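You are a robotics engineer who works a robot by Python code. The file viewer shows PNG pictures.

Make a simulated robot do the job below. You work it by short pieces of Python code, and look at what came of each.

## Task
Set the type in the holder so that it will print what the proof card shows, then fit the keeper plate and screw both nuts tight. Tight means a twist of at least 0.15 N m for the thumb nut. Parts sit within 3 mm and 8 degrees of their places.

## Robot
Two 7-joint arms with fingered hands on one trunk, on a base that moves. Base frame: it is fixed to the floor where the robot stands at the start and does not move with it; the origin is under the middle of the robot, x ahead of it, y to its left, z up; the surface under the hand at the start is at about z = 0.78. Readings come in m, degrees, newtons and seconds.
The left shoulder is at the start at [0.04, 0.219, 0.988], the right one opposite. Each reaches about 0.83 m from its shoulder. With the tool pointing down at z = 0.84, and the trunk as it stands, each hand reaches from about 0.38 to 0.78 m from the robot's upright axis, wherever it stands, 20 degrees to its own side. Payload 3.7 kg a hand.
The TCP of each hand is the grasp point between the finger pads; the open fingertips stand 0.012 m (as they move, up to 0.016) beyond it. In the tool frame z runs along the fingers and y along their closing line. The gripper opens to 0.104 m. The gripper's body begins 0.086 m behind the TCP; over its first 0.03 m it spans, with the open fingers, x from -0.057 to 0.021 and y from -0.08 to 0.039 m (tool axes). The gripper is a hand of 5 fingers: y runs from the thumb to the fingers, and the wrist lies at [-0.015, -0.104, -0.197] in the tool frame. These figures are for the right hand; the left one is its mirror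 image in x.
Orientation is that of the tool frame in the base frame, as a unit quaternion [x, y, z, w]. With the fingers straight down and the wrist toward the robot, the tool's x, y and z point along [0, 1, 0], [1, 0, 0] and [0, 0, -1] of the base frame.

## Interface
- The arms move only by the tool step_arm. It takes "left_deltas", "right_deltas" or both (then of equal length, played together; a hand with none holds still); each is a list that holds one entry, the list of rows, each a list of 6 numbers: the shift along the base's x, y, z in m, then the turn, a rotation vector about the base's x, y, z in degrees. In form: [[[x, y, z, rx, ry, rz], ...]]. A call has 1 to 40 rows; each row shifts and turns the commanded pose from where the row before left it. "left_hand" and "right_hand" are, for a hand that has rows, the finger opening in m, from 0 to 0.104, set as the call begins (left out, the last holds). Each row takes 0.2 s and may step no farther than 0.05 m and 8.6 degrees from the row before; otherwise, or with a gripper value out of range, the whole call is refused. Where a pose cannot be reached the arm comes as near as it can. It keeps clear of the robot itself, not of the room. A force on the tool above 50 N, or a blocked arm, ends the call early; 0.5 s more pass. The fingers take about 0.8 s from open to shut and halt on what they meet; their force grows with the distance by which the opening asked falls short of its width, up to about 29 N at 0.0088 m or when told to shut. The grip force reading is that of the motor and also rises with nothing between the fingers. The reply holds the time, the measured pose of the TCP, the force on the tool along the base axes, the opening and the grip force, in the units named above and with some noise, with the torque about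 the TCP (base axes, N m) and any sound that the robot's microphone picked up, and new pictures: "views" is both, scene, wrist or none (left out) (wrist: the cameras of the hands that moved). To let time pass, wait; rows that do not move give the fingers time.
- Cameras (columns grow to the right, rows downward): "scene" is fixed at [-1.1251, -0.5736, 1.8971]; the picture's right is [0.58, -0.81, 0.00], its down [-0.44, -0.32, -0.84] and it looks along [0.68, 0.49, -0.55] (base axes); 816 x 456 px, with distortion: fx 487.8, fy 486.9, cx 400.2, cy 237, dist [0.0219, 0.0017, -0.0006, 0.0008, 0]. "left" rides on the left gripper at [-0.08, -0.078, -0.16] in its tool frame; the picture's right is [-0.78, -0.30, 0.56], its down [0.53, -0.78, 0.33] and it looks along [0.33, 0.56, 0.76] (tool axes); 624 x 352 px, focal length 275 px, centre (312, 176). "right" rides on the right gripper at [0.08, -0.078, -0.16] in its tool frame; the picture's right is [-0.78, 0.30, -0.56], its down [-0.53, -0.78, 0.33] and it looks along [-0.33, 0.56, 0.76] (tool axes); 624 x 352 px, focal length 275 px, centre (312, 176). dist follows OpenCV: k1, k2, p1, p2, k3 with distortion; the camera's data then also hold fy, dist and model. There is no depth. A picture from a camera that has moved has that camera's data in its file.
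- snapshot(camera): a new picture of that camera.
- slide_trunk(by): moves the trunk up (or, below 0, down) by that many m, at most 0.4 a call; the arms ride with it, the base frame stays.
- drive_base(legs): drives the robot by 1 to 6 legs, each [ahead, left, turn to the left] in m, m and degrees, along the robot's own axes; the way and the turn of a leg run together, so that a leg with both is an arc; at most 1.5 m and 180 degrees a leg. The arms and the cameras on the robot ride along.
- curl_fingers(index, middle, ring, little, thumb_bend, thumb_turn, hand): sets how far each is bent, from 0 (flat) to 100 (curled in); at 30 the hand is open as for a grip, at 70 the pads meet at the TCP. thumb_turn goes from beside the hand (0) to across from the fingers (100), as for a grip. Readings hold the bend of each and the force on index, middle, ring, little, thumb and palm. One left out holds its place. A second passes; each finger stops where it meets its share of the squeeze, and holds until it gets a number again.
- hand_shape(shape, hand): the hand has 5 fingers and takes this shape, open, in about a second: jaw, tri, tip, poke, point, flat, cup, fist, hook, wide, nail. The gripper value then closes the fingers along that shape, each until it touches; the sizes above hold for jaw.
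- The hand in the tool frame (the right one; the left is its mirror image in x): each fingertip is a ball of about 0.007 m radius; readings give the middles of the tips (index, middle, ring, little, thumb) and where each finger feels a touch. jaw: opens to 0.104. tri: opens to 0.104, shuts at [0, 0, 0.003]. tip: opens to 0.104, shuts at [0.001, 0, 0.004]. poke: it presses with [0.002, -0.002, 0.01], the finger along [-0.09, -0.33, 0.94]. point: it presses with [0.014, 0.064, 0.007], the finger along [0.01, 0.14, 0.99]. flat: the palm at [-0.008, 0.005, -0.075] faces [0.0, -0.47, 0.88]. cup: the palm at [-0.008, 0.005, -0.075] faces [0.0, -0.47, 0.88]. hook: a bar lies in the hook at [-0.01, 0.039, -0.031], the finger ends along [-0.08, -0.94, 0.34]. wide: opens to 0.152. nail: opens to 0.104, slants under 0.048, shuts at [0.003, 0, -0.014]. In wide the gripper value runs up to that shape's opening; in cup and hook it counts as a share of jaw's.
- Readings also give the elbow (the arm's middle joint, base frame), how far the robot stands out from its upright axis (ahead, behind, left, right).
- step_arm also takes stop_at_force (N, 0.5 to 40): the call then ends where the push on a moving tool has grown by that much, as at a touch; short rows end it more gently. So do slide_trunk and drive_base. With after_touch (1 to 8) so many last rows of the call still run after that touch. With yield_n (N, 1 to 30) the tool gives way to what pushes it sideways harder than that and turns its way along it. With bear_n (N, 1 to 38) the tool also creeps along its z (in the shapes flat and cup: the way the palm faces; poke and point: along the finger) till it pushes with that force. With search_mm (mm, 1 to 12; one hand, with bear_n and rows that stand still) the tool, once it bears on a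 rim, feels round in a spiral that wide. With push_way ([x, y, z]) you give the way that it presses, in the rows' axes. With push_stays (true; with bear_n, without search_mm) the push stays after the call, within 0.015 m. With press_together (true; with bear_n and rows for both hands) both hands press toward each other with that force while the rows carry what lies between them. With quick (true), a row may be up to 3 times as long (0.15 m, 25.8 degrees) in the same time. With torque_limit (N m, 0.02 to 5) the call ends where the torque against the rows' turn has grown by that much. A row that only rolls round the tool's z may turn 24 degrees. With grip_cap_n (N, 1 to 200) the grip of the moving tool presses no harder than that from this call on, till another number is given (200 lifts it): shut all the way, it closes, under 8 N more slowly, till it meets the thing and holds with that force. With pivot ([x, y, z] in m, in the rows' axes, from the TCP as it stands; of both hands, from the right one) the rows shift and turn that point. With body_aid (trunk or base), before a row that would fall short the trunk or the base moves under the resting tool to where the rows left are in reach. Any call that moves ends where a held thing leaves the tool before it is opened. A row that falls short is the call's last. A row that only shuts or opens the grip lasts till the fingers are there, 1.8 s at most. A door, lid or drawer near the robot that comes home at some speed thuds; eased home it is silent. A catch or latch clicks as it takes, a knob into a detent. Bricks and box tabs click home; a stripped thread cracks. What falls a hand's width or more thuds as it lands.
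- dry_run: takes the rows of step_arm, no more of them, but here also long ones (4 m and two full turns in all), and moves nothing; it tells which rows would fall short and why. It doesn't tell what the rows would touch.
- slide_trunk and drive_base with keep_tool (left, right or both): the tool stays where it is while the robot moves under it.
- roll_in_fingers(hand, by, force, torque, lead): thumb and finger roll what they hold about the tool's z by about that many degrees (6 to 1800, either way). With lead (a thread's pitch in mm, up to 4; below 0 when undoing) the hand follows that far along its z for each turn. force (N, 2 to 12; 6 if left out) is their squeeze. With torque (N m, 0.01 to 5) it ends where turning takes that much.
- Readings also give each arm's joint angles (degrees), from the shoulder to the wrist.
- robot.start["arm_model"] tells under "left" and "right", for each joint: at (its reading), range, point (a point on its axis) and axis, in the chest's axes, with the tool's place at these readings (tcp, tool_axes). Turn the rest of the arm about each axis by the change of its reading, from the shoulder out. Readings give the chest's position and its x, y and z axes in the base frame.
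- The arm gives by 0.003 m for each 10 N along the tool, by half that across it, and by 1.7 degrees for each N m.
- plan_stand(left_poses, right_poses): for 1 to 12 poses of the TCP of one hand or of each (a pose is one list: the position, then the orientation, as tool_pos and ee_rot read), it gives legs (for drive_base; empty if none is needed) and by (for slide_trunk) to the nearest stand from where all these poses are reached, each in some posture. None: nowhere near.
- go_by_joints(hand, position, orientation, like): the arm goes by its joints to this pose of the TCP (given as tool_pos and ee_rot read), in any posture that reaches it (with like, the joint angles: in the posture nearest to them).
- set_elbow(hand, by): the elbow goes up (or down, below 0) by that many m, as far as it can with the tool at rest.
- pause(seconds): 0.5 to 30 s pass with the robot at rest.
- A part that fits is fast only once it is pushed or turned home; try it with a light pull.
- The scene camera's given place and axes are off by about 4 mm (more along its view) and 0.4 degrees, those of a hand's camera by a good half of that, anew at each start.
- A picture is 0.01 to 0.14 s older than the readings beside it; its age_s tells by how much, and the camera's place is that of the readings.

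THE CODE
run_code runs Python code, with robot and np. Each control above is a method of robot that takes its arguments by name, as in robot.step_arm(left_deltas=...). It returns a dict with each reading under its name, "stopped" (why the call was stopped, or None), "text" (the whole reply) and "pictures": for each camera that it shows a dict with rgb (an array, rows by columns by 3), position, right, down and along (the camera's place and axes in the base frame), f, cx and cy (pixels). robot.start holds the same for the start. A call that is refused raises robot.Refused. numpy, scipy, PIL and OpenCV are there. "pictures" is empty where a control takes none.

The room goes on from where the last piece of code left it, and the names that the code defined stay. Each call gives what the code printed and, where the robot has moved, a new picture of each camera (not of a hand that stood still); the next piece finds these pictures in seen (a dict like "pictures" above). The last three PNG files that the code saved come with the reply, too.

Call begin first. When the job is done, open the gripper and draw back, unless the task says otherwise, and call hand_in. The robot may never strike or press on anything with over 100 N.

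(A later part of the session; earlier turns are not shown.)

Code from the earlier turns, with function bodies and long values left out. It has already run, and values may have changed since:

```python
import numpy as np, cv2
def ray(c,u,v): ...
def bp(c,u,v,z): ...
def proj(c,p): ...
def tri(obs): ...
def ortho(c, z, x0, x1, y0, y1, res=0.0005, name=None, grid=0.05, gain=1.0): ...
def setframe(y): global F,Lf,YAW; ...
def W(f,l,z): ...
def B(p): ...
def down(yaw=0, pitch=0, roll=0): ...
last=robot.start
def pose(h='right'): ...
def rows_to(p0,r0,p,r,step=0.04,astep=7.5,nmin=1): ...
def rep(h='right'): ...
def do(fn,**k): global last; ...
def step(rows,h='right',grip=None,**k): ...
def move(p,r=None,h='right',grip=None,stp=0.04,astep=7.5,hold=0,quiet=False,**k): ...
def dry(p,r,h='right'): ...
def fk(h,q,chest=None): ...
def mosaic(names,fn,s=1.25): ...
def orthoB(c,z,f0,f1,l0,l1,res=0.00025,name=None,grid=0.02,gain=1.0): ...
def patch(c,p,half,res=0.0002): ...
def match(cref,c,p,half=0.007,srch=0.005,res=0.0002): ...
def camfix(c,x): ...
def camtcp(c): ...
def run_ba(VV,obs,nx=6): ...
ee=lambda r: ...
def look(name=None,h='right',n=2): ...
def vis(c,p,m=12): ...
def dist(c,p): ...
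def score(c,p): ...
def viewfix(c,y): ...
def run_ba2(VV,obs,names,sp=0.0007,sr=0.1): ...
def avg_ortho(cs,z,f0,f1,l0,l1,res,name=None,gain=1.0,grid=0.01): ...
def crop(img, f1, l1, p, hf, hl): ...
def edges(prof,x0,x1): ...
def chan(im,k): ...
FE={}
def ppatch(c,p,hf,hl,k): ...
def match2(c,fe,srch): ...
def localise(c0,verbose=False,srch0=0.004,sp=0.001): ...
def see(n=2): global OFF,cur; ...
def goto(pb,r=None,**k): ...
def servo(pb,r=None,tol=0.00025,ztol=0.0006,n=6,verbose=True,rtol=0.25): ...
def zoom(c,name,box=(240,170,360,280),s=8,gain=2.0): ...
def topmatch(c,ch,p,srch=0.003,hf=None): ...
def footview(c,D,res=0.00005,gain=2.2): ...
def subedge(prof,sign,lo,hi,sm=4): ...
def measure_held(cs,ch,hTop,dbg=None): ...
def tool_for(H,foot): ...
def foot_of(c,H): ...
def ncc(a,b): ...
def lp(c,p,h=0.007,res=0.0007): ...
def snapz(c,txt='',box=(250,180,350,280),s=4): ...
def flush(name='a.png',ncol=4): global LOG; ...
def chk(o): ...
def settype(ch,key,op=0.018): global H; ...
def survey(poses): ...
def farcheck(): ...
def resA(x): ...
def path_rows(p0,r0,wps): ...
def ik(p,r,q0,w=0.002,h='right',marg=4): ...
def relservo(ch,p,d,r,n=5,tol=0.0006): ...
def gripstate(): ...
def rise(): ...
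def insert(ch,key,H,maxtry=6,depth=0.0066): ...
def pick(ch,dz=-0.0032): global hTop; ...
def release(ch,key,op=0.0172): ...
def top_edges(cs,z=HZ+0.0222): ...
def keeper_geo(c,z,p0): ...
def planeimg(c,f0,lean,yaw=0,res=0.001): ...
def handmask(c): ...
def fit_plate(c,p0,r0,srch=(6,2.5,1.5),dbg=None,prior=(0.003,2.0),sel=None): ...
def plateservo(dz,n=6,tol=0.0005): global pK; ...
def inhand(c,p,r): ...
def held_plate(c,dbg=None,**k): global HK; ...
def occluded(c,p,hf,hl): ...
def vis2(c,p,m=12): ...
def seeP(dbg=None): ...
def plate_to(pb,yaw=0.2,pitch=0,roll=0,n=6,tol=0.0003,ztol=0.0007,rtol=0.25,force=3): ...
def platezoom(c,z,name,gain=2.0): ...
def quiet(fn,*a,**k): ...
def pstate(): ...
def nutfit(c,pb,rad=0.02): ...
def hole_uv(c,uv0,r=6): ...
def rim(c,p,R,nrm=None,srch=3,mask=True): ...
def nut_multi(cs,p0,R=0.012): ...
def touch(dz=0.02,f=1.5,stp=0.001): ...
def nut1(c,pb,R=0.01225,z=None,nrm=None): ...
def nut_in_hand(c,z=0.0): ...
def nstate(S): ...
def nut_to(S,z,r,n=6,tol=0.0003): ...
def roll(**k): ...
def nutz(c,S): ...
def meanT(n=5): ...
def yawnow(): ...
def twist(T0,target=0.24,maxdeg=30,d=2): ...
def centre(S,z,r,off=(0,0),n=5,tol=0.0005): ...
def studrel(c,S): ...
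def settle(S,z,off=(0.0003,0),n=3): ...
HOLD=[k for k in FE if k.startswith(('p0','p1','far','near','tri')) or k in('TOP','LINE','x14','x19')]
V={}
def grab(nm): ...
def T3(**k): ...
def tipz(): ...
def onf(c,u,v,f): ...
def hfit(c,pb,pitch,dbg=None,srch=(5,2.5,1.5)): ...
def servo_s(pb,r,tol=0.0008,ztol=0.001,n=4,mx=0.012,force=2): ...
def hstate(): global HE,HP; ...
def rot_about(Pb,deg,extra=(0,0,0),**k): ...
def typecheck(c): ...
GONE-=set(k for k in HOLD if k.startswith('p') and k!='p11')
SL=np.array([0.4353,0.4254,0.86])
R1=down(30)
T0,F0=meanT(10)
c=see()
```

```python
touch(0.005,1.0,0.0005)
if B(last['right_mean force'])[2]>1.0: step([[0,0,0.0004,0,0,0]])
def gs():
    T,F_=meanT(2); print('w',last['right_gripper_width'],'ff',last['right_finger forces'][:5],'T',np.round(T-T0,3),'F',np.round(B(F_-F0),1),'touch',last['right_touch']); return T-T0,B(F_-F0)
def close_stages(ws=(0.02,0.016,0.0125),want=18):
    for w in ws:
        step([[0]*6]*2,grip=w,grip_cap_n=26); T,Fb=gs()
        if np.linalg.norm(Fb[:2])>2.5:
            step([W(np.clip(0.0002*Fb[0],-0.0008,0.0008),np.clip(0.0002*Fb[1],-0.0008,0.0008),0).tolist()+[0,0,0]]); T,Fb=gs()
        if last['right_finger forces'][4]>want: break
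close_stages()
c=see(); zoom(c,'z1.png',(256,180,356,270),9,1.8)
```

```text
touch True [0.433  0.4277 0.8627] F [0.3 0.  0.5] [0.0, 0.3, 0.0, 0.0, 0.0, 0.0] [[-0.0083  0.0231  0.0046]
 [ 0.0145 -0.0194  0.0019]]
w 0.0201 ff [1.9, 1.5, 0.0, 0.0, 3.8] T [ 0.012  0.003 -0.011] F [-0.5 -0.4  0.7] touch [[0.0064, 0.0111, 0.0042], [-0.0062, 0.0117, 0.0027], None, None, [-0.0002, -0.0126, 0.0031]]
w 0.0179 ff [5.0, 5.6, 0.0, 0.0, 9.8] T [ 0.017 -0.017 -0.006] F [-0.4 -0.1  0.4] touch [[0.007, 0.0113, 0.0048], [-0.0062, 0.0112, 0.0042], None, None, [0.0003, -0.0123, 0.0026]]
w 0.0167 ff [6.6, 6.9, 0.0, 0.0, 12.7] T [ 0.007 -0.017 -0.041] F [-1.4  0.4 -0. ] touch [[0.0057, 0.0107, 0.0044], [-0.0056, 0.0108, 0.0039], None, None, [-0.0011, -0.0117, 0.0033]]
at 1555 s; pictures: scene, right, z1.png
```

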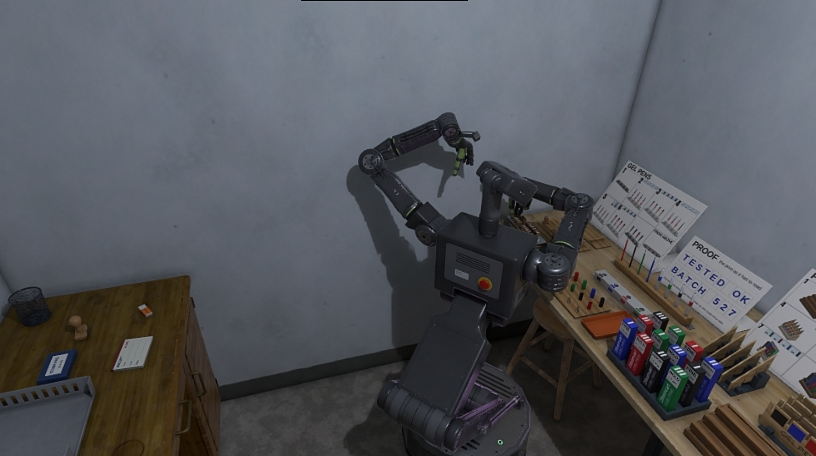

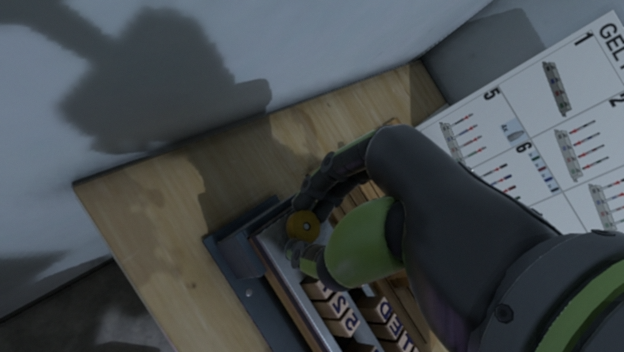

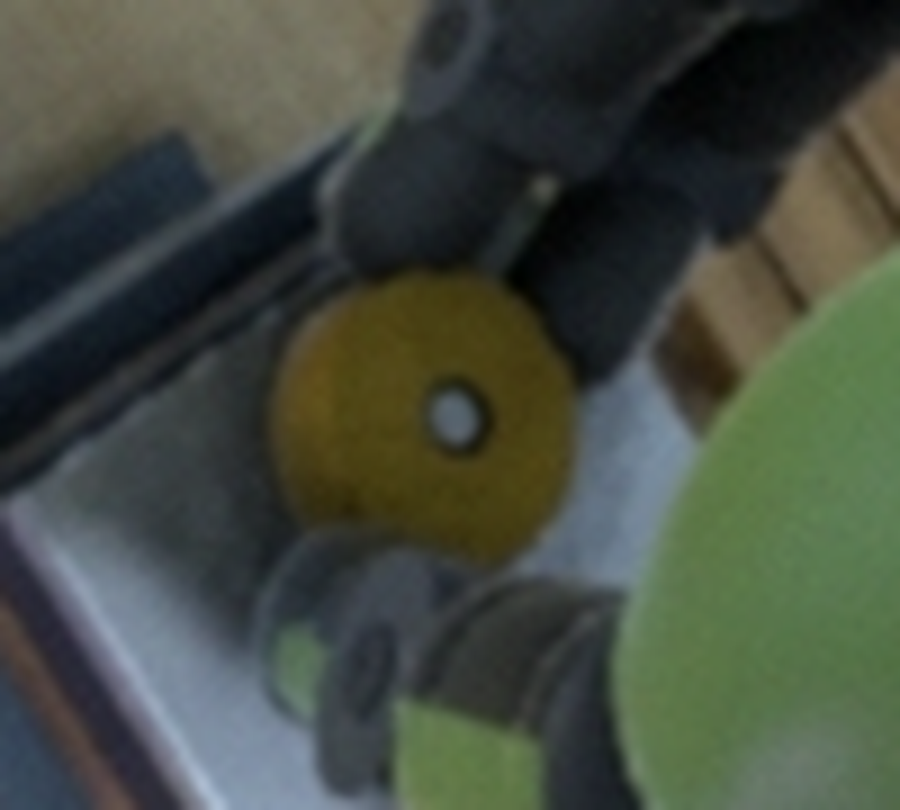

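```python
close_stages((0.009,0.0055),want=19)
def twist2(target=0.2,maxdeg=24,d=1.0):
    tot=0; th0=np.array(last['right_fingertips'][4]); best=0; cor=np.zeros(2)
    while tot<maxdeg:
        step([W(cor[0],cor[1],0).tolist()+[0,0,-d]]); tot+=d
        th=np.array(last['right_fingertips'][4])
        if np.linalg.norm(th-th0)>0.004 or np.linalg.norm(last['right_contact_force'][:2])>7:
            print('SLIP',th,last['right_contact_force']); step([[0]*6]*2,grip=0.034); return -1
        T,F_=meanT(3); tz=T[2]-T0[2]; Fb=B(F_-F0); best=max(best,tz)
        cor=np.clip(0.0002*Fb[:2],-0.0006,0.0006)*(np.abs(Fb[:2])>1.5)
        print(tot,'yaw %.1f'%yawnow(),'Tz %.3f'%tz,'F',np.round(Fb,1),[last['right_finger forces'][i] for i in (0,1,4)],last['right_fingertips'][4],last.get('heard'),last['stopped'])
        if tz>=target or last['stopped']: break
    return best
r=twist2(0.2)
if r>0:
    T,F_=meanT(8); print('held',np.round(T-T0,3))
c=see(); zoom(c,'z1.png',(256,180,356,270),9,1.8)
```

```text
w 0.0162 ff [8.3, 9.9, 0.0, 0.1, 15.7] T [ 0.017 -0.012 -0.046] F [-1.3  1.4  0.8] touch [[0.0064, 0.0105, 0.0034], [-0.0077, 0.0107, 0.0032], None, None, [-0.0008, -0.0116, 0.0036]]
w 0.0144 ff [12.9, 14.2, 0.1, 0.0, 24.4] T [ 0.012 -0.027 -0.066] F [-1.7  1.5 -0.2] touch [[0.0069, 0.0111, 0.0042], [-0.0071, 0.0115, 0.0041], None, None, [-0.0004, -0.0123, 0.0025]]
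1.0 yaw 28.9 Tz -0.049 F [-2.7  1.   0.1] [13.0, 14.0, 24.2] [0.0011, -0.0169, 0.0031] None None
2.0 yaw 27.8 Tz -0.016 F [-0.7  1.5  2.3] [13.6, 15.7, 23.9] [0.0009, -0.0161, 0.004] None None
3.0 yaw 26.6 Tz -0.029 F [-1.   0.6  0.2] [14.7, 15.7, 24.1] [0.0009, -0.0161, 0.004] None None
4.0 yaw 25.9 Tz 0.064 F [0.4 3.  0.6] [15.5, 15.3, 23.4] [-0.0015, -0.0163, 0.0025] None None
5.0 yaw 25.0 Tz 0.077 F [-0.6 -0.9  0.4] [14.7, 14.9, 23.5] [-0.0004, -0.0171, 0.0028] None None
6.0 yaw 23.8 Tz 0.091 F [ 0.2  0.2 -0.4] [15.5, 15.5, 22.9] [-0.0004, -0.0163, 0.0023] None None
7.0 yaw 23.1 Tz 0.114 F [-0.7  0.9  1.7] [15.8, 14.7, 23.8] [-0.0004, -0.0163, 0.0023] None None
8.0 yaw 22.2 Tz 0.107 F [-1.2  0.9  0.7] [15.6, 13.9, 24.0] [-0.0011, -0.0168, 0.0025] None None
9.0 yaw 20.8 Tz 0.074 F [0.7 1.9 3.4] [14.2, 14.1, 24.0] [0.0001, -0.0164, 0.0025] None None
10.0 yaw 20.0 Tz 0.094 F [1.1 0.4 0.5] [13.0, 14.3, 23.6] [0.0001, -0.0164, 0.0025] None None
11.0 yaw 18.8 Tz 0.124 F [-0.  -1.3  0.6] [14.2, 13.8, 23.6] [0.001, -0.0159, 0.0028] None None
12.0 yaw 18.0 Tz 0.094 F [0.9 0.  2.8] [14.4, 14.7, 23.7] [0.0005, -0.0163, 0.0023] None None
13.0 yaw 17.0 Tz 0.094 F [-1.   0.5  1. ] [14.2, 13.6, 24.5] [0.0005, -0.0163, 0.0023] None None
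14.0 yaw 16.2 Tz 0.104 F [-1.9  1.  -0. ] [14.3, 13.4, 25.0] [0.0005, -0.0163, 0.0023] None None
15.0 yaw 14.8 Tz 0.117 F [-1.5  1.7  2.5] [15.7, 14.1, 25.7] [-0.0009, -0.0159, 0.0023] None None
16.0 yaw 14.0 Tz 0.124 F [-0.2  1.6  0.7] [15.7, 15.1, 25.1] [-0.0009, -0.0159, 0.0023] None None
17.0 yaw 13.0 Tz 0.111 F [0.6 0.6 0.8] [15.6, 15.6, 24.9] [-0.0024, -0.0162, 0.0015] None None
18.0 yaw 12.1 Tz 0.174 F [-0.3 -0.3  0.7] [15.7, 14.8, 25.2] [-0.0016, -0.0166, 0.0025] None None
19.0 yaw 10.9 Tz 0.187 F [ 0.9 -0.3  0.4] [16.0, 15.6, 25.1] [-0.0017, -0.0157, 0.0014] None None
20.0 yaw 10.2 Tz 0.234 F [ 1.3 -0.7  0.6] [16.2, 15.2, 24.8] [-0.0001, -0.0155, 0.0027] None None
held [-0.026 -0.049  0.198]
at 1590 s; pictures: scene, right, z1.png
```

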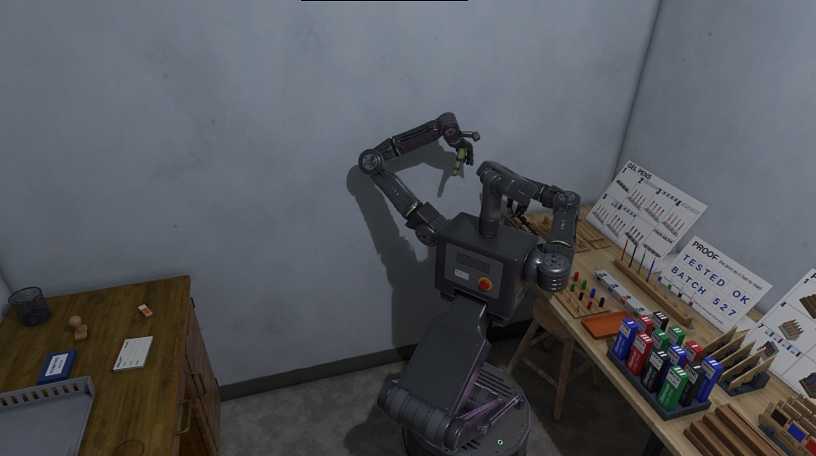

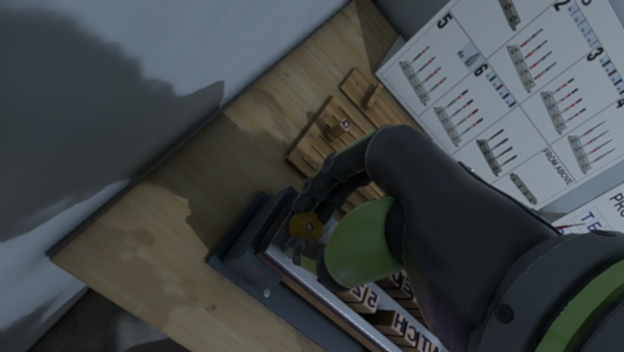

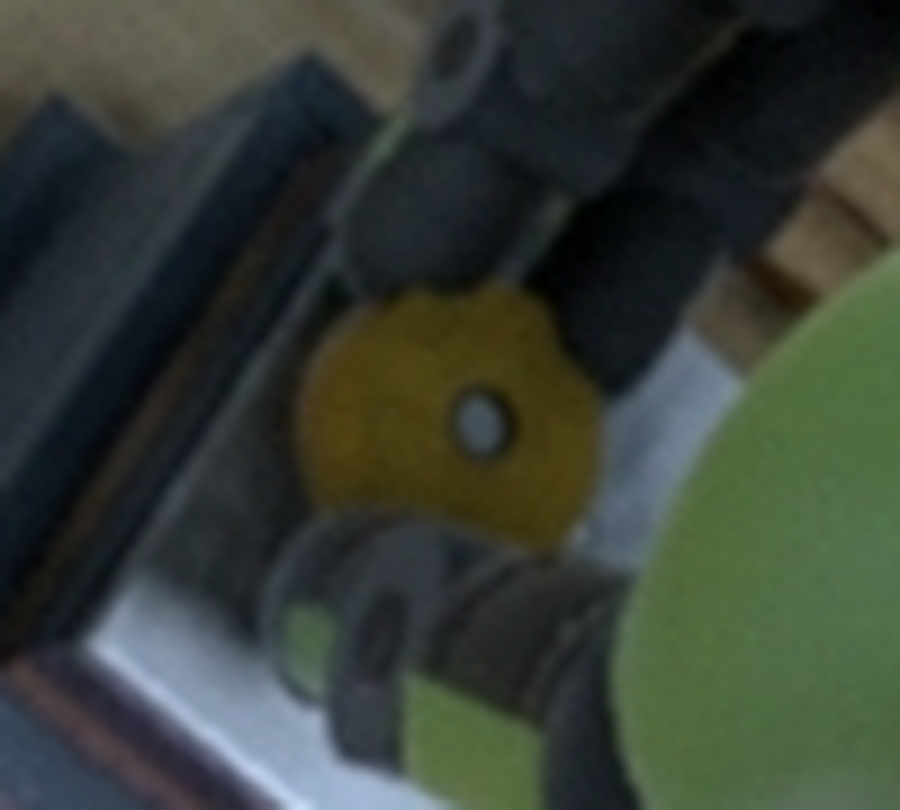

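```python
r=twist2(0.26,maxdeg=6)
if r>0:
    T,F_=meanT(8); print('held',np.round(T-T0,3),np.round(B(F_-F0),1))
c=see(); zoom(c,'z1.png',(226,170,376,290),6,1.8); print(last['right_touch'],last['right_finger forces'])
```

```text
1.0 yaw 9.1 Tz 0.194 F [-0.6 -0.3  0.2] [16.4, 12.9, 24.5] [-0.0002, -0.017, 0.0034] None None
2.0 yaw 7.9 Tz 0.187 F [ 0.6 -0.2  0.5] [16.1, 14.2, 24.4] [0.0001, -0.0163, 0.0021] None None
3.0 yaw 7.1 Tz 0.207 F [-0.9  0.8 -0.2] [15.8, 13.7, 25.4] [0.0001, -0.0165, 0.0029] None None
4.0 yaw 6.1 Tz 0.204 F [0.2 0.4 0.4] [16.0, 14.8, 25.2] [-0.001, -0.017, 0.0019] None None
5.0 yaw 5.4 Tz 0.201 F [ 0.8 -0.2  0.6] [16.0, 15.3, 25.1] [-0.001, -0.017, 0.0019] None None
6.0 yaw 4.3 Tz 0.224 F [1.3 1.4 0.3] [17.0, 15.2, 24.8] [-0.001, -0.017, 0.0019] None None
held [-0.036 -0.073  0.23 ] [1.8 1.6 0.6]
[[0.0056, 0.01, 0.0038], [-0.0085, 0.0107, 0.0034], None, None, [-0.0008, -0.0123, 0.0022]] [16.9, 15.1, 0.0, 0.1, 24.9, 0.0]
at 1601 s; pictures: scene, right, z1.png
```

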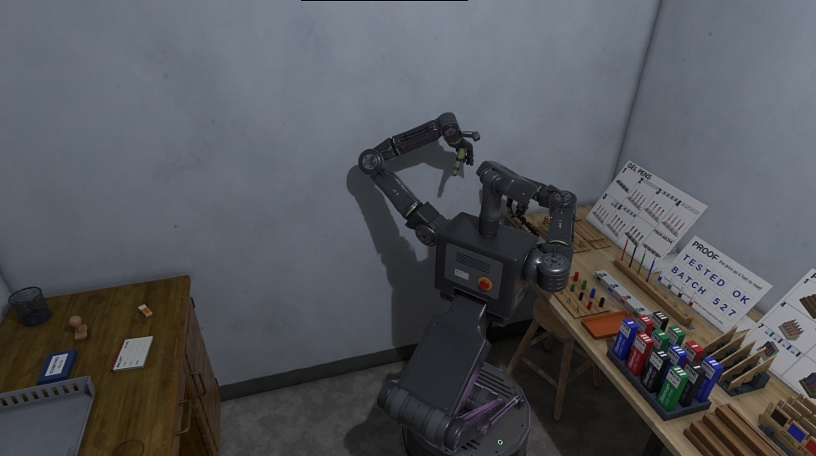

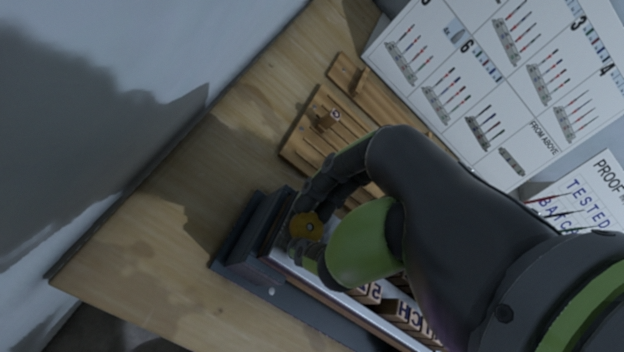

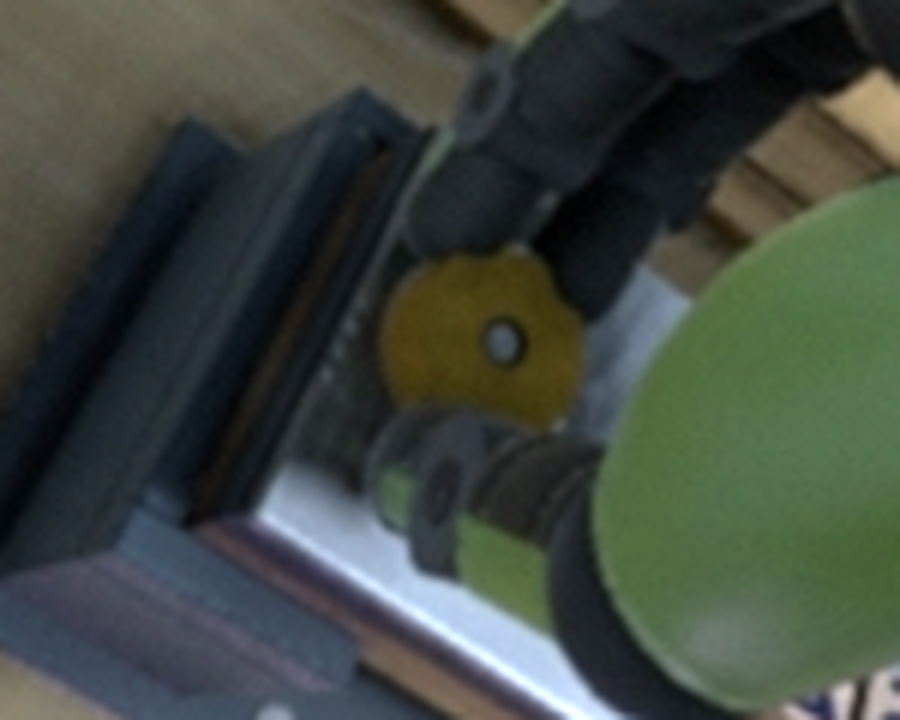

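```python
step([[0]*6]*3,grip=0.034); rep(); print(last['right_finger forces'])
step([[0,0,0.004,0,0,0]]*4); 
goto((SL[0],SL[1],0.879),R1,stop_at_force=3)
c=centre(SL,0.876,R1,n=2); typecheck(c)
settle(SL,0.8635,n=6)
T0,F0=meanT(10); print('zero',np.round(T0,3),np.round(F0,2))
touch(0.005,1.0,0.0005)
if B(last['right_mean force'])[2]>1.0: step([[0,0,0.0004,0,0,0]])
close_stages((0.018,0.012,0.0055),want=19)
r=twist2(0.24,maxdeg=16)
if r>0:
    T,F_=meanT(8); print('held',np.round(T-T0,3),np.round(B(F_-F0),1))
c=see(); zoom(c,'z1.png',(226,170,376,290),6,1.8)
```

```text
t=1602.9 right B [0.4342 0.4294 0.8616] F [ 0.8 -0.2 -0.4] w 0.0353 g 0.0 elbowB [0.437 0.134 1.06 ] stop: None
[0.0, 0.1, 0.0, 0.1, 0.0, 0.0]
  centre [-0.5 -1.3 -2. ] [-0.   0.1 -0.1] 5
  centre [-0.1 -1.3  0.1] [ 0.   0.1 -0. ] 5
{'p04': ([0.2, -0.3], 0.95), 'p16': ([-0.2, 0.1], 0.98)}
  rel [-1.4 -0.3 15.9] [0.4358 0.4254 0.86  ] 5
  rel [-0.3  0.9  7.7] [0.4358 0.4255 0.86  ] 4
  rel [ 0.8 -0.4  3.5] [0.4359 0.4254 0.86  ] 5
  rel [ 0.7 -0.3  3.6] [0.4359 0.4253 0.86  ] 5
zero [-0.001 -0.002  0.005] [-0.04 -0.25 -0.01]
touch True [0.4346 0.4234 0.8626] F [-0.  -0.   0.4] [0.0, 0.2, 0.0, 0.0, 0.0, 0.0] [[-0.009   0.0236  0.0041]
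 [ 0.0157 -0.02    0.003 ]]
w 0.02 ff [4.1, 2.3, 0.0, 0.0, 5.5] T [-0.014  0.017 -0.01 ] F [ 1.1 -1.2  0.5] touch [[0.0085, 0.0117, 0.0036], [-0.0061, 0.0105, 0.0031], None, None, [0.0012, -0.0114, 0.0014]]
w 0.0159 ff [8.6, 4.2, 0.1, 0.0, 11.6] T [ 0.016 -0.003 -0.055] F [ 1.4 -1.8  0.3] touch [[0.0091, 0.0123, 0.0047], [-0.0051, 0.0083, 0.0032], None, None, [0.0014, -0.0116, 0.0028]]
w 0.0134 ff [15.8, 12.7, 0.0, 0.0, 24.1] T [ 0.011 -0.008  0.   ] F [ 1.9 -1.6  1.1] touch [[0.0056, 0.0116, 0.004], [-0.0063, 0.0085, 0.0029], None, None, [0.0007, -0.0106, 0.0026]]
w 0.0134 ff [15.9, 12.6, 0.0, 0.0, 24.0] T [ 0.016 -0.033  0.055] F [ 1.4 -1.3  1.2] touch [[0.0061, 0.0125, 0.0041], [-0.0061, 0.0075, 0.0026], None, None, [0.0004, -0.0113, 0.0035]]
1.0 yaw 29.1 Tz 0.052 F [ 1.2 -1.1  0.4] [15.7, 12.4, 23.8] [0.0002, -0.0165, 0.0028] None None
2.0 yaw 28.1 Tz 0.052 F [ 0.6  0.5 -0.1] [16.0, 9.3, 23.0] [-0.0013, -0.0147, 0.0033] None None
3.0 yaw 26.8 Tz 0.048 F [-0.2 -0.7  0.1] [15.3, 11.7, 23.6] [-0.0008, -0.0154, 0.0031] None None
4.0 yaw 25.7 Tz -0.068 F [ 0.4 -5.9  0.6] [14.6, 7.4, 19.3] [0.0003, -0.0152, 0.0032] None None
5.0 yaw 24.6 Tz -0.055 F [ 1.  -3.9  1. ] [15.7, 6.4, 19.1] [0.0001, -0.0151, 0.0024] None None
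6.0 yaw 23.7 Tz -0.068 F [ 1.5 -3.5  0.8] [16.1, 6.6, 17.3] [0.0007, -0.0148, 0.0028] None None
7.0 yaw 22.9 Tz -0.008 F [ 1.5 -4.6  0.7] [16.5, 6.2, 16.7] [0.0013, -0.0151, 0.003] None None
8.0 yaw 21.7 Tz -0.015 F [ 1.  -3.6  1.7] [16.5, 4.4, 16.7] [0.0013, -0.0151, 0.003] None None
9.0 yaw 21.2 Tz 0.002 F [ 1.1 -2.   1.1] [17.3, 3.5, 16.2] [0.0013, -0.0151, 0.003] None None
10.0 yaw 20.2 Tz -0.005 F [ 1.1 -0.7  0. ] [16.2, 3.1, 14.7] [0.0015, -0.0156, 0.0026] None None
11.0 yaw 18.7 Tz -0.032 F [ 2.6 -4.4 -0.1] [17.8, 0.1, 15.5] [0.0025, -0.0142, 0.0014] None None
12.0 yaw 17.4 Tz -0.115 F [ 3.4 -5.   0.1] [17.2, 0.0, 14.3] [0.0003, -0.0139, 0.0017] None None
SLIP [ 0.0003 -0.0139  0.0017] [-0.2, -7.2, 0.2]
at 1647 s; pictures: scene, right, z1.png
```

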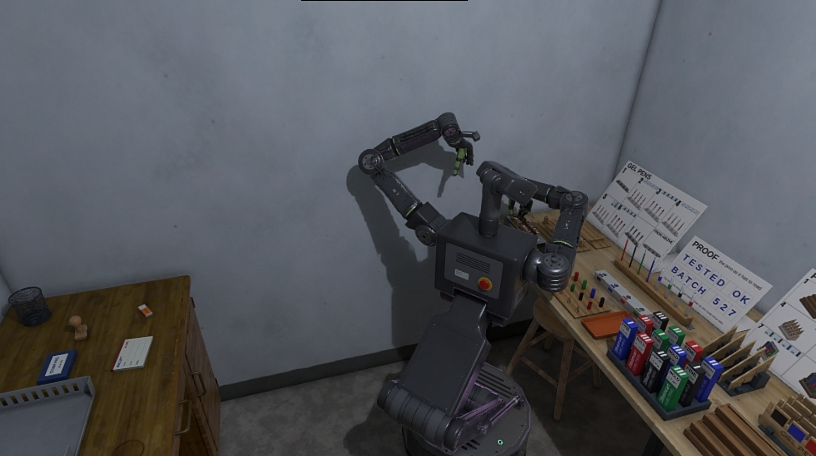

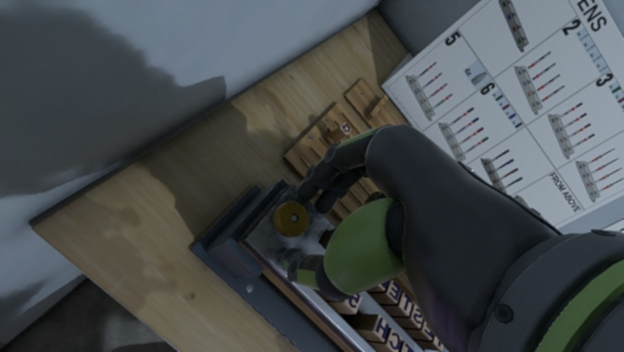

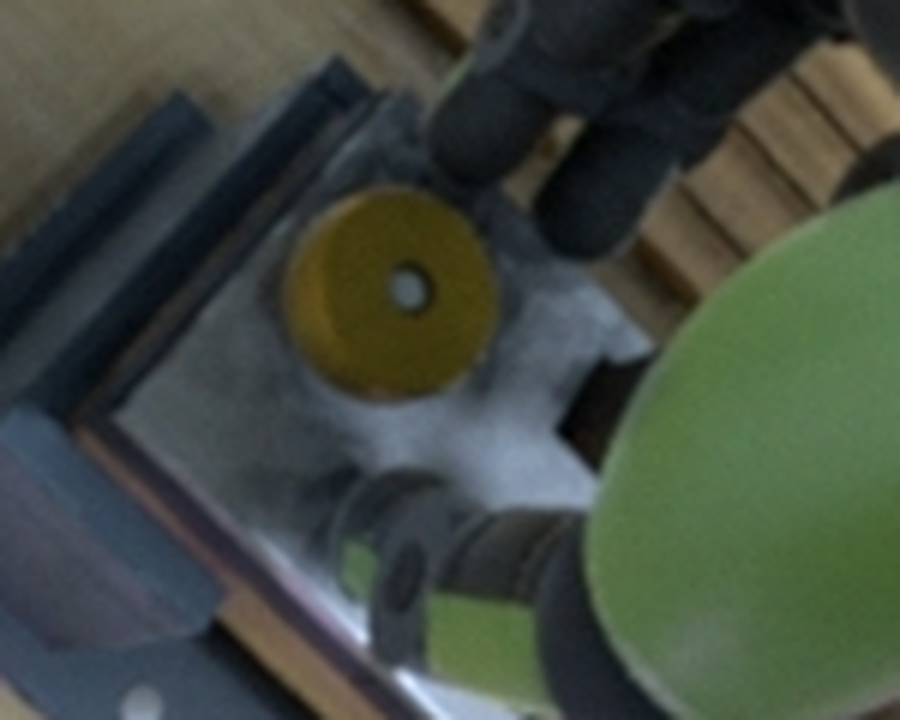

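```python
step([[0,0,0.004,0,0,0]]*4); 
goto((SL[0],SL[1],0.879),R1,stop_at_force=3)
c=centre(SL,0.876,R1,n=2); typecheck(c); HP,HE=hfit(c,(0.4355,0.3275,0.8495),-1)
def centre_low(S,off=(-0.0005,0.0),z=0.8622,n=10):
    for i in range(n):
        c=see(); h,p=studrel(c,S); d=c['vr'].apply([h[0]-off[0],h[1]-off[1],0]); dz=z-c['vp'][2]; Fm=B(last['right_mean force'])
        print('  rel',np.round(h*1000,1),c['n'],'F',np.round(Fm,1))
        if np.abs(d).max()<0.00045 and abs(dz)<0.0007: return True
        if Fm[2]>1.2: dz=max(dz,0.0004)
        step([[0.8*d[0],0.8*d[1],np.clip(dz,-0.007,0.007),0,0,0]],stop_at_force=2.5)
    return False
ok=centre_low(SL); print(ok)
T0,F0=meanT(8); print('zero',np.round(T0,3),np.round(F0,2))
c=see(); print(studrel(c,SL)[0])
zoom(c,'z1.png',(226,170,376,290),6,1.8)
```

```text
centre [ 1.5  1.1 -4. ] [ 0.3  0.  -0. ] 6
  centre [ 0.2 -0.8  0.1] [ 0.2  0.  -0. ] 5
{'p04': ([0.2, -0.2], 0.95), 'p16': ([-0.2, 0.2], 0.98)}
  plate [0.4327 0.3287 0.854 ] yaw/pitch/roll [ 0.47  3.16 -0.29] n 40 rms 0.15
  rel [-0.4  0.5 15.7] 4 F [-0.1  0.2  0.3]
  rel [-0.4  0.5  8.4] 4 F [ 0.4 -0.2  0.3]
  rel [-0.4  0.5  2.6] 5 F [-0.2  0.2  0.2]
  rel [ 0.2 -0.2  1.8] 5 F [0.1 0.  0.1]
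  rel [ 0.3 -0.2  2.3] 4 F [0.1 0.  0. ]
  rel [-0.9 -0.6  2.3] 4 F [0.3 0.2 0.4]
  rel [-0.8 -0.6  2.3] 4 F [0.2 0.3 0.3]
  rel [-0.6  0.7  2.5] 4 F [-0.  -0.1 -0.2]
  rel [-0.3  0.5  2.5] 4 F [ 0.1 -0.1  0.2]
  rel [-0.5 -0.6  1.4] 4 F [-0.3  0.2  0.2]
False
zero [ 0.01  -0.004  0.01 ] [-0.24  0.08 -0.06]
[-0.00021351 -0.00100112  0.00139534]
at 1664 s; pictures: scene, right, z1.png
```

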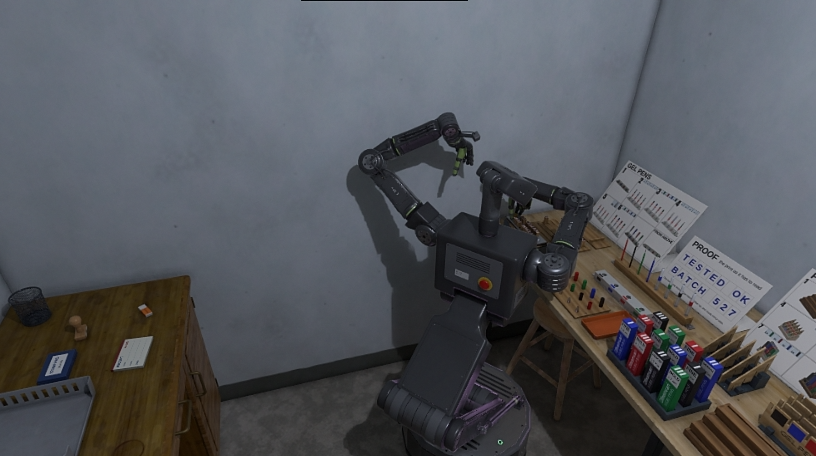

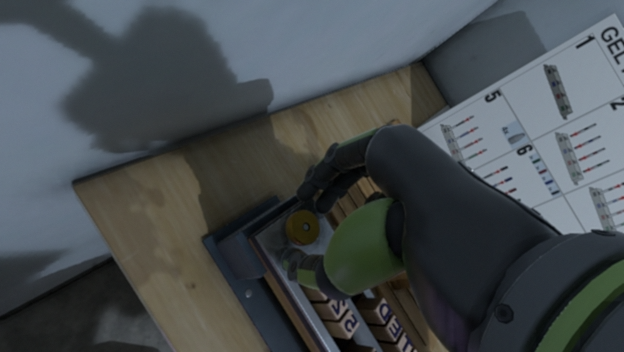

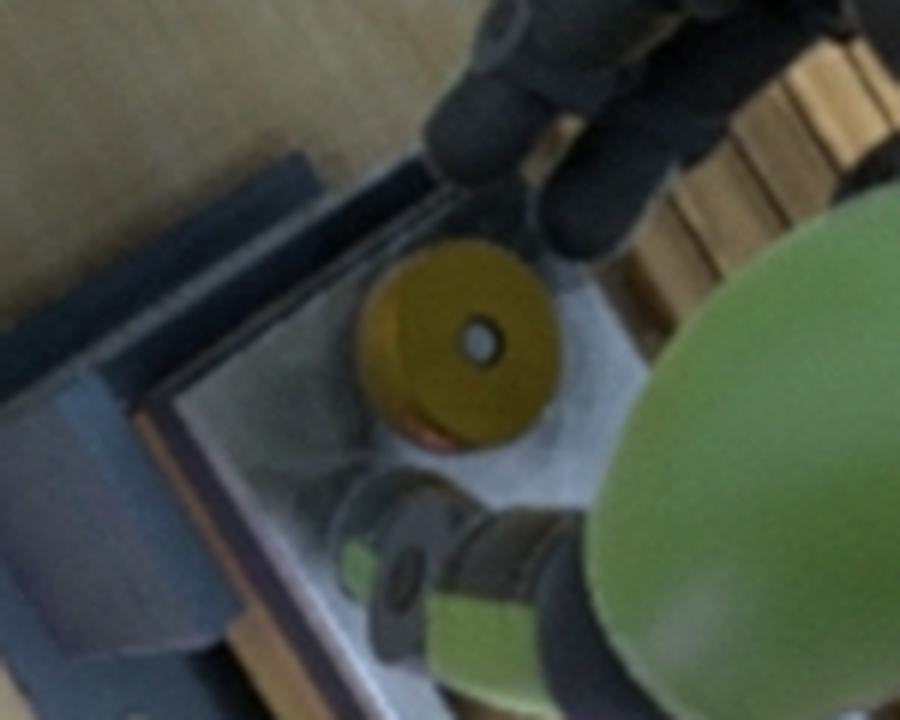

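```python
def close2(ws=(0.018,0.012,0.006)):
    for w in ws:
        step([[0]*6]*2,grip=w,grip_cap_n=26); T,Fb=gs()
        if np.linalg.norm(Fb[:2])>5: return False
    return True
def twist3(S,target=0.24,maxdeg=16,d=1.5):
    tot=0; th0=np.array(last['right_fingertips'][4]); best=0
    while tot<maxdeg:
        step([[0,0,0,0,0,-d]]); tot+=d
        th=np.array(last['right_fingertips'][4])
        if np.linalg.norm(th-th0)>0.004 or np.linalg.norm(last['right_contact_force'][:2])>6:
            print('SLIP',th,last['right_contact_force']); step([[0]*6]*2,grip=0.034); return -1
        T,F_=meanT(3); tz=T[2]-T0[2]; Fb=B(F_-F0); best=max(best,tz)
        c=see(n=1); h,p=studrel(c,S)
        print(tot,'yaw %.1f'%yawnow(),'Tz %.3f'%tz,'F',np.round(Fb,1),[last['right_finger forces'][i] for i in (0,1,4)],'nut',np.round(h*1000,1),last.get('heard'),last['stopped'])
        if tz>=target or last['stopped']: break
    return best
if close2():
    r=twist3(SL,0.24,maxdeg=21)
    if r>0:
        T,F_=meanT(8); print('held',np.round(T-T0,3),np.round(B(F_-F0),1))
c=see(); zoom(c,'z1.png',(226,170,376,290),6,1.8)
```

```text
w 0.019 ff [2.1, 0.8, 0.1, 0.0, 2.2] T [-0.02   0.014  0.   ] F [-0.1  0.3  0.4] touch [[0.0056, 0.0102, 0.0042], [-0.0056, 0.0097, 0.0035], None, None, [0.0009, -0.0128, 0.0034]]
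w 0.0155 ff [7.3, 6.5, 0.0, 0.0, 11.8] T [-0.02  -0.031  0.05 ] F [ 0.3 -0.5 -0.2] touch [[0.0061, 0.0111, 0.0043], [-0.0062, 0.0104, 0.0041], None, None, [0.0006, -0.0131, 0.0027]]
w 0.0124 ff [13.5, 10.9, 0.0, 0.0, 20.5] T [-0.005 -0.016  0.04 ] F [ 0.3 -0.5  0.3] touch [[0.0073, 0.0116, 0.0056], [-0.0069, 0.01, 0.0035], None, None, [0.0009, -0.0128, 0.0026]]
1.5 yaw 28.7 Tz 0.050 F [0.6 0.  0.3] [13.9, 10.2, 20.4] nut [ 0.  -0.   2.2] None None
3.0 yaw 27.2 Tz 0.083 F [ 2.  -3.9  1.6] [14.1, 12.4, 21.7] nut [-0.5 -0.2  2. ] None None
4.5 yaw 25.7 Tz 0.063 F [1.2 0.4 0.1] [10.0, 11.9, 18.5] nut [-0.9 -0.9  1.9] None None
6.0 yaw 24.2 Tz -0.033 F [-1.   4.2  0.4] [9.6, 12.9, 20.8] nut [-2.2 -1.1  1.3] None None
7.5 yaw 22.4 Tz -0.040 F [-1.6  2.1  0.2] [8.4, 13.1, 20.8] nut [-2.7 -0.9  1.4] None None
9.0 yaw 20.9 Tz -0.033 F [-1.4  4.   0.3] [10.4, 11.5, 19.1] nut [-2.8 -0.4  1.8] None None
10.5 yaw 19.6 Tz 0.007 F [-0.4  3.6  0.2] [10.3, 14.6, 20.8] nut [-2.5 -0.7  1.7] None None
12.0 yaw 18.1 Tz 0.070 F [-1.1  4.2  0.1] [13.2, 12.5, 20.1] nut [-2.3 -0.2  1.5] None None
13.5 yaw 16.9 Tz 0.113 F [-0.9  4.8  0.2] [12.1, 12.2, 19.9] nut [-2.9  0.4  2.1] None None
15.0 yaw 14.9 Tz 0.107 F [-0.9  3.  -0.2] [12.0, 13.1, 20.7] nut [-3.1  0.2  1.8] None None
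16.5 yaw 13.7 Tz 0.127 F [-1.   4.7  0. ] [14.4, 13.9, 21.2] nut [-3.4  0.4  1.8] None None
18.0 yaw 12.0 Tz 0.133 F [-1.6  5.6  0.2] [15.3, 14.4, 23.9] nut [-2.5 -0.4  2.2] None None
19.5 yaw 10.6 Tz 0.100 F [-0.   2.5  0.3] [15.2, 12.9, 23.4] nut [-2.5 -0.7  1.7] None None
21.0 yaw 9.4 Tz 0.107 F [0.4 1.7 0.2] [12.1, 10.8, 20.7] nut [-2.7 -0.1  2. ] None None
held [-0.012 -0.015  0.084] [ 1.2 -1.2  0.2]
at 1701 s; pictures: scene, right, z1.png
```

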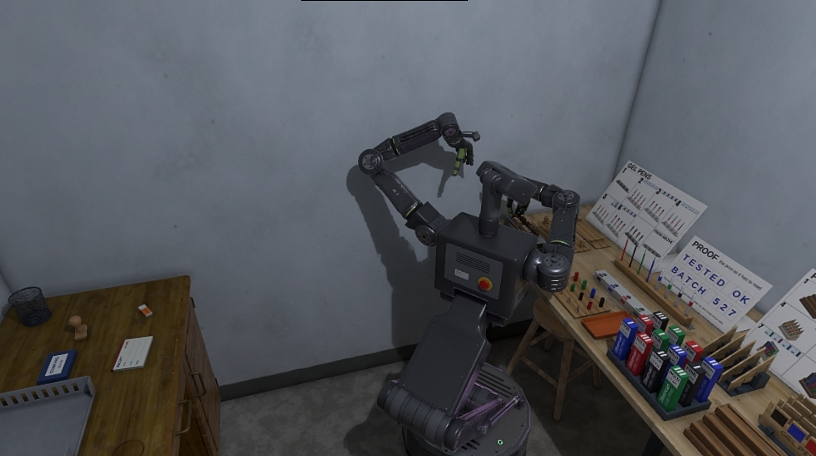

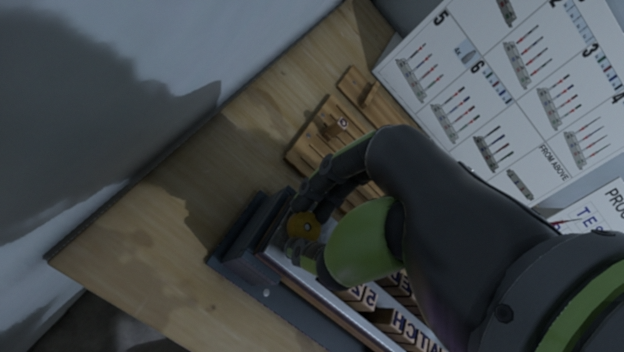

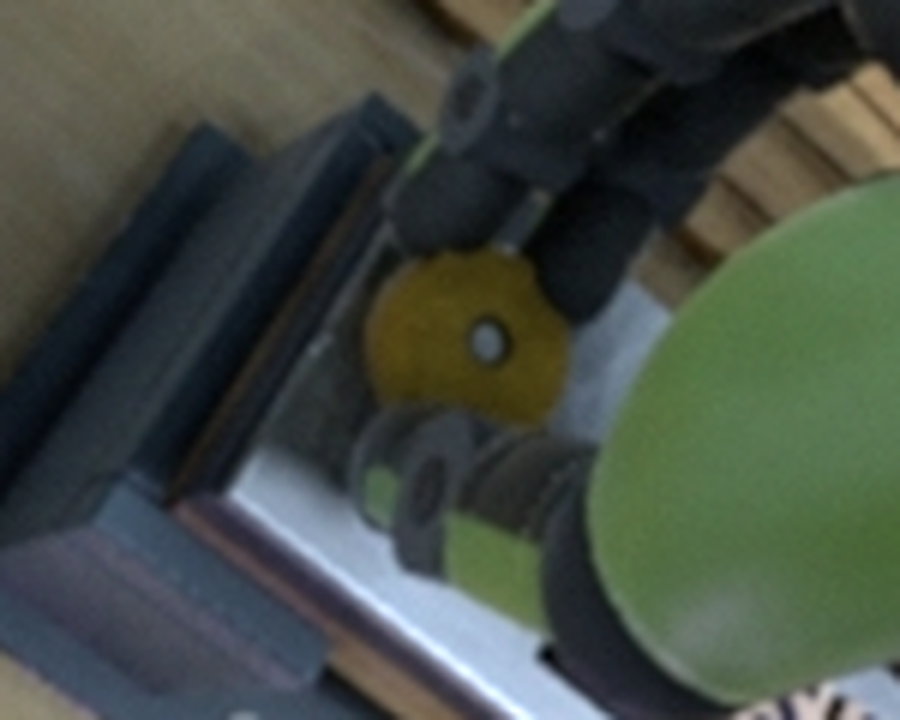

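```python
step([[0]*6]*2,grip=0.002,grip_cap_n=29); gs()
for i in range(6):
    step([[0,0,0,0,0,-2.2]])
    tz=last['right_torque'][2]-T0[2]; Fb=B(np.array(last['right_contact_force'])-F0)
    print('yaw %.1f'%yawnow(),'Tz %.3f'%tz,np.round(Fb,1),[last['right_finger forces'][i] for i in (0,1,4)],last['right_touch'],last.get('heard'))
    if np.linalg.norm(Fb[:2])>7 or tz>0.27: break
T,F_=meanT(8); print('held',np.round(T-T0,3),np.round(B(F_-F0),1))
c=see(); print(studrel(c,SL)[0]); zoom(c,'z1.png',(226,170,376,290),6,1.8)
```

```text
w 0.0115 ff [14.9, 14.2, 0.0, 0.1, 27.5] T [-0.    -0.021  0.1  ] F [ 0.2 -1.8  0.5] touch [[0.0084, 0.0091, 0.0039], [-0.0084, 0.0105, 0.0029], None, None, [0.0007, -0.0128, 0.0035]]
yaw 7.0 Tz 0.140 [1.  0.1 0.4] [16.4, 15.4, 28.1] [[0.0067, 0.0093, 0.0055], [-0.0086, 0.0108, 0.0027], None, None, [-0.0005, -0.0122, 0.0037]] None
yaw 4.9 Tz 0.170 [1.6 1.3 0.4] [17.3, 16.1, 28.4] [[0.0064, 0.0084, 0.005], [-0.0074, 0.0103, 0.0032], None, None, [0.0003, -0.0119, 0.0033]] None
yaw 2.7 Tz 0.170 [1.9 0.1 0.4] [16.9, 16.8, 28.6] [[0.0068, 0.009, 0.0054], [-0.0089, 0.0103, 0.0039], None, None, [-0.0014, -0.0126, 0.003]] None
yaw 0.7 Tz 0.210 [2.  2.  0.4] [17.3, 16.9, 28.6] [[0.0077, 0.0093, 0.0049], [-0.0093, 0.0111, 0.0033], None, None, [-0.0014, -0.0122, 0.0032]] None
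yaw -1.7 Tz 0.090 [ 0.5 -1.1 -1.2] [14.4, 13.9, 27.2] [[0.0095, 0.0086, 0.0041], [-0.0077, 0.0111, 0.0021], None, None, [0.0005, -0.0119, 0.0034]] None
yaw -3.6 Tz 0.200 [2.4 2.  1.4] [25.2, 17.4, 29.8] [[0.0041, 0.01, 0.0034], [-0.0091, 0.0112, 0.0035], None, None, [-0.0012, -0.0121, 0.0029]] None
held [ 0.049 -0.037  0.013] [ 6.5 -2.5  1.8]
[-0.0032459  -0.01109957  0.00437481]
at 1710 s; pictures: scene, right, z1.png
```

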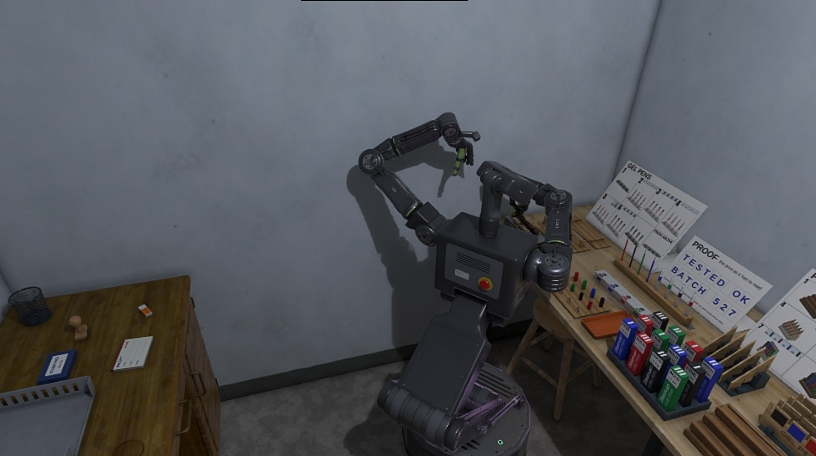

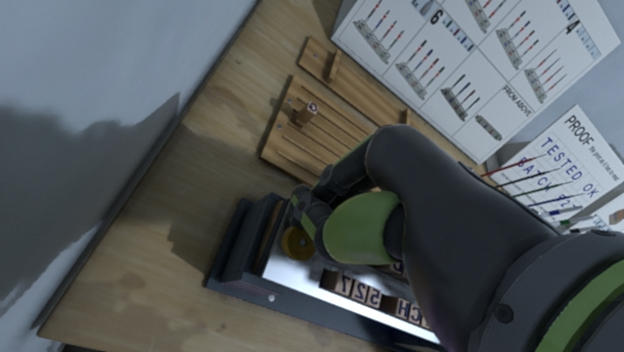

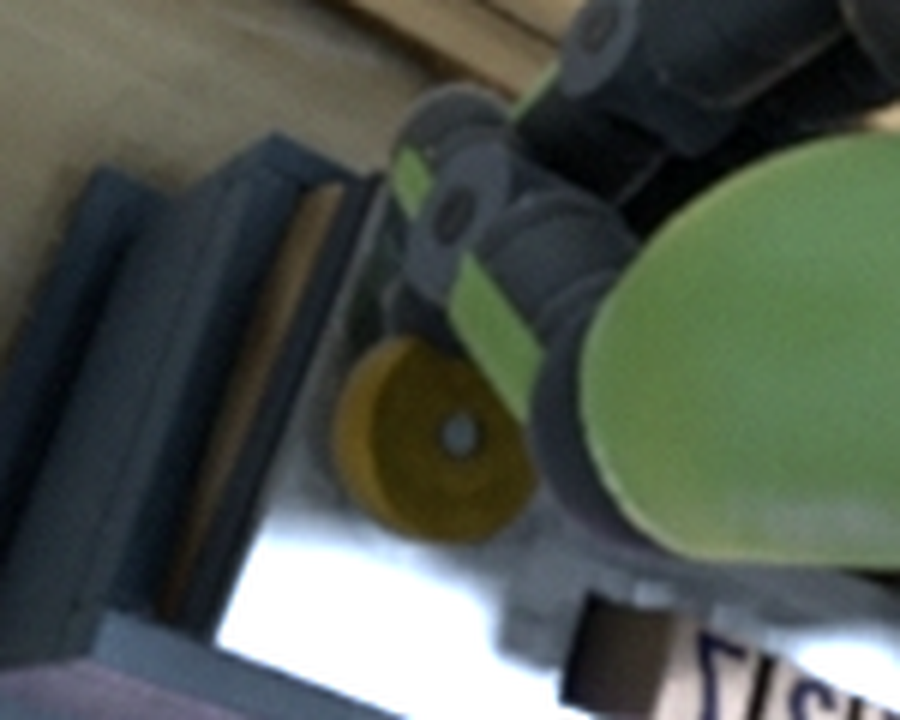

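```python
rep(); print(last['right_finger forces'],last['right_touch'],last['right_fingertips'],last['right_bend'])
for i in range(7):
    step([[0,0,0.002,0,0,0]],grip_cap_n=4); 
    print(np.round(B(pose()[0]),4),np.round(B(last['right_contact_force']),1),last['right_finger forces'][:5],last['right_fingertips'][0],last['right_fingertips'][4])
c=see(); zoom(c,'z1.png',(196,150,376,300),5,1.8)
```

```text
t=1709.7 right B [0.4408 0.4269 0.8657] F [ 5.8 -2.7  2.2] w 0.0003 g 29.3 elbowB [0.422 0.14  1.06 ] stop: None
[16.4, 14.4, 0.0, 0.0, 0.1, 0.1] [[0.0057, 0.0015, 0.0031], [-0.0056, 0.0003, 0.005], None, None, None] [[0.0057, -0.0004, 0.0011], [-0.0088, -0.0009, 0.0003], [-0.0263, -0.0046, -0.0661], [-0.0366, -0.0046, -0.0697], [0.0147, 0.0141, -0.0078]] [72.0, 73.0, 100.0, 100.0, 82.0, 96.0]
[0.4401 0.426  0.867 ] [5.8 0.6 2.1] [0.0, 2.5, 0.0, 0.0, 0.0] [0.0061, -0.0002, 0.0017] [0.0167, 0.0108, -0.0045]
[0.4393 0.4275 0.8677] [ 6.1 -0.3  1.9] [0.1, 0.1, 0.0, 0.0, 0.1] [0.0072, -0.0011, 0.0021] [0.0173, 0.0077, -0.0041]
[0.4386 0.4265 0.8698] [4.2 0.3 1.4] [0.0, 0.8, 0.1, 0.1, 0.0] [0.0071, -0.0015, 0.0019] [0.0166, 0.0068, -0.0042]
[0.4388 0.4271 0.8716] [ 2.7  0.2 -0.9] [0.0, 0.1, 0.0, 0.0, 0.0] [0.0066, -0.003, 0.0018] [0.0166, 0.0063, -0.0029]
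[0.4387 0.4282 0.8737] [2.3 1.1 0.2] [0.0, 0.1, 0.1, 0.0, 0.0] [0.0073, -0.0027, 0.0015] [0.0166, 0.0063, -0.0029]
[0.4399 0.4274 0.8744] [ 3.5  1.2 -0.2] [0.1, 0.0, 0.1, 0.0, 0.0] [0.0073, -0.0027, 0.0015] [0.0166, 0.0063, -0.0029]
[0.4395 0.4266 0.8772] [ 1.8  1.1 -0.9] [0.0, 0.0, 0.0, 0.0, 0.0] [0.0073, -0.0027, 0.0015] [0.0166, 0.0063, -0.0029]
at 1714 s; pictures: scene, right, z1.png
```

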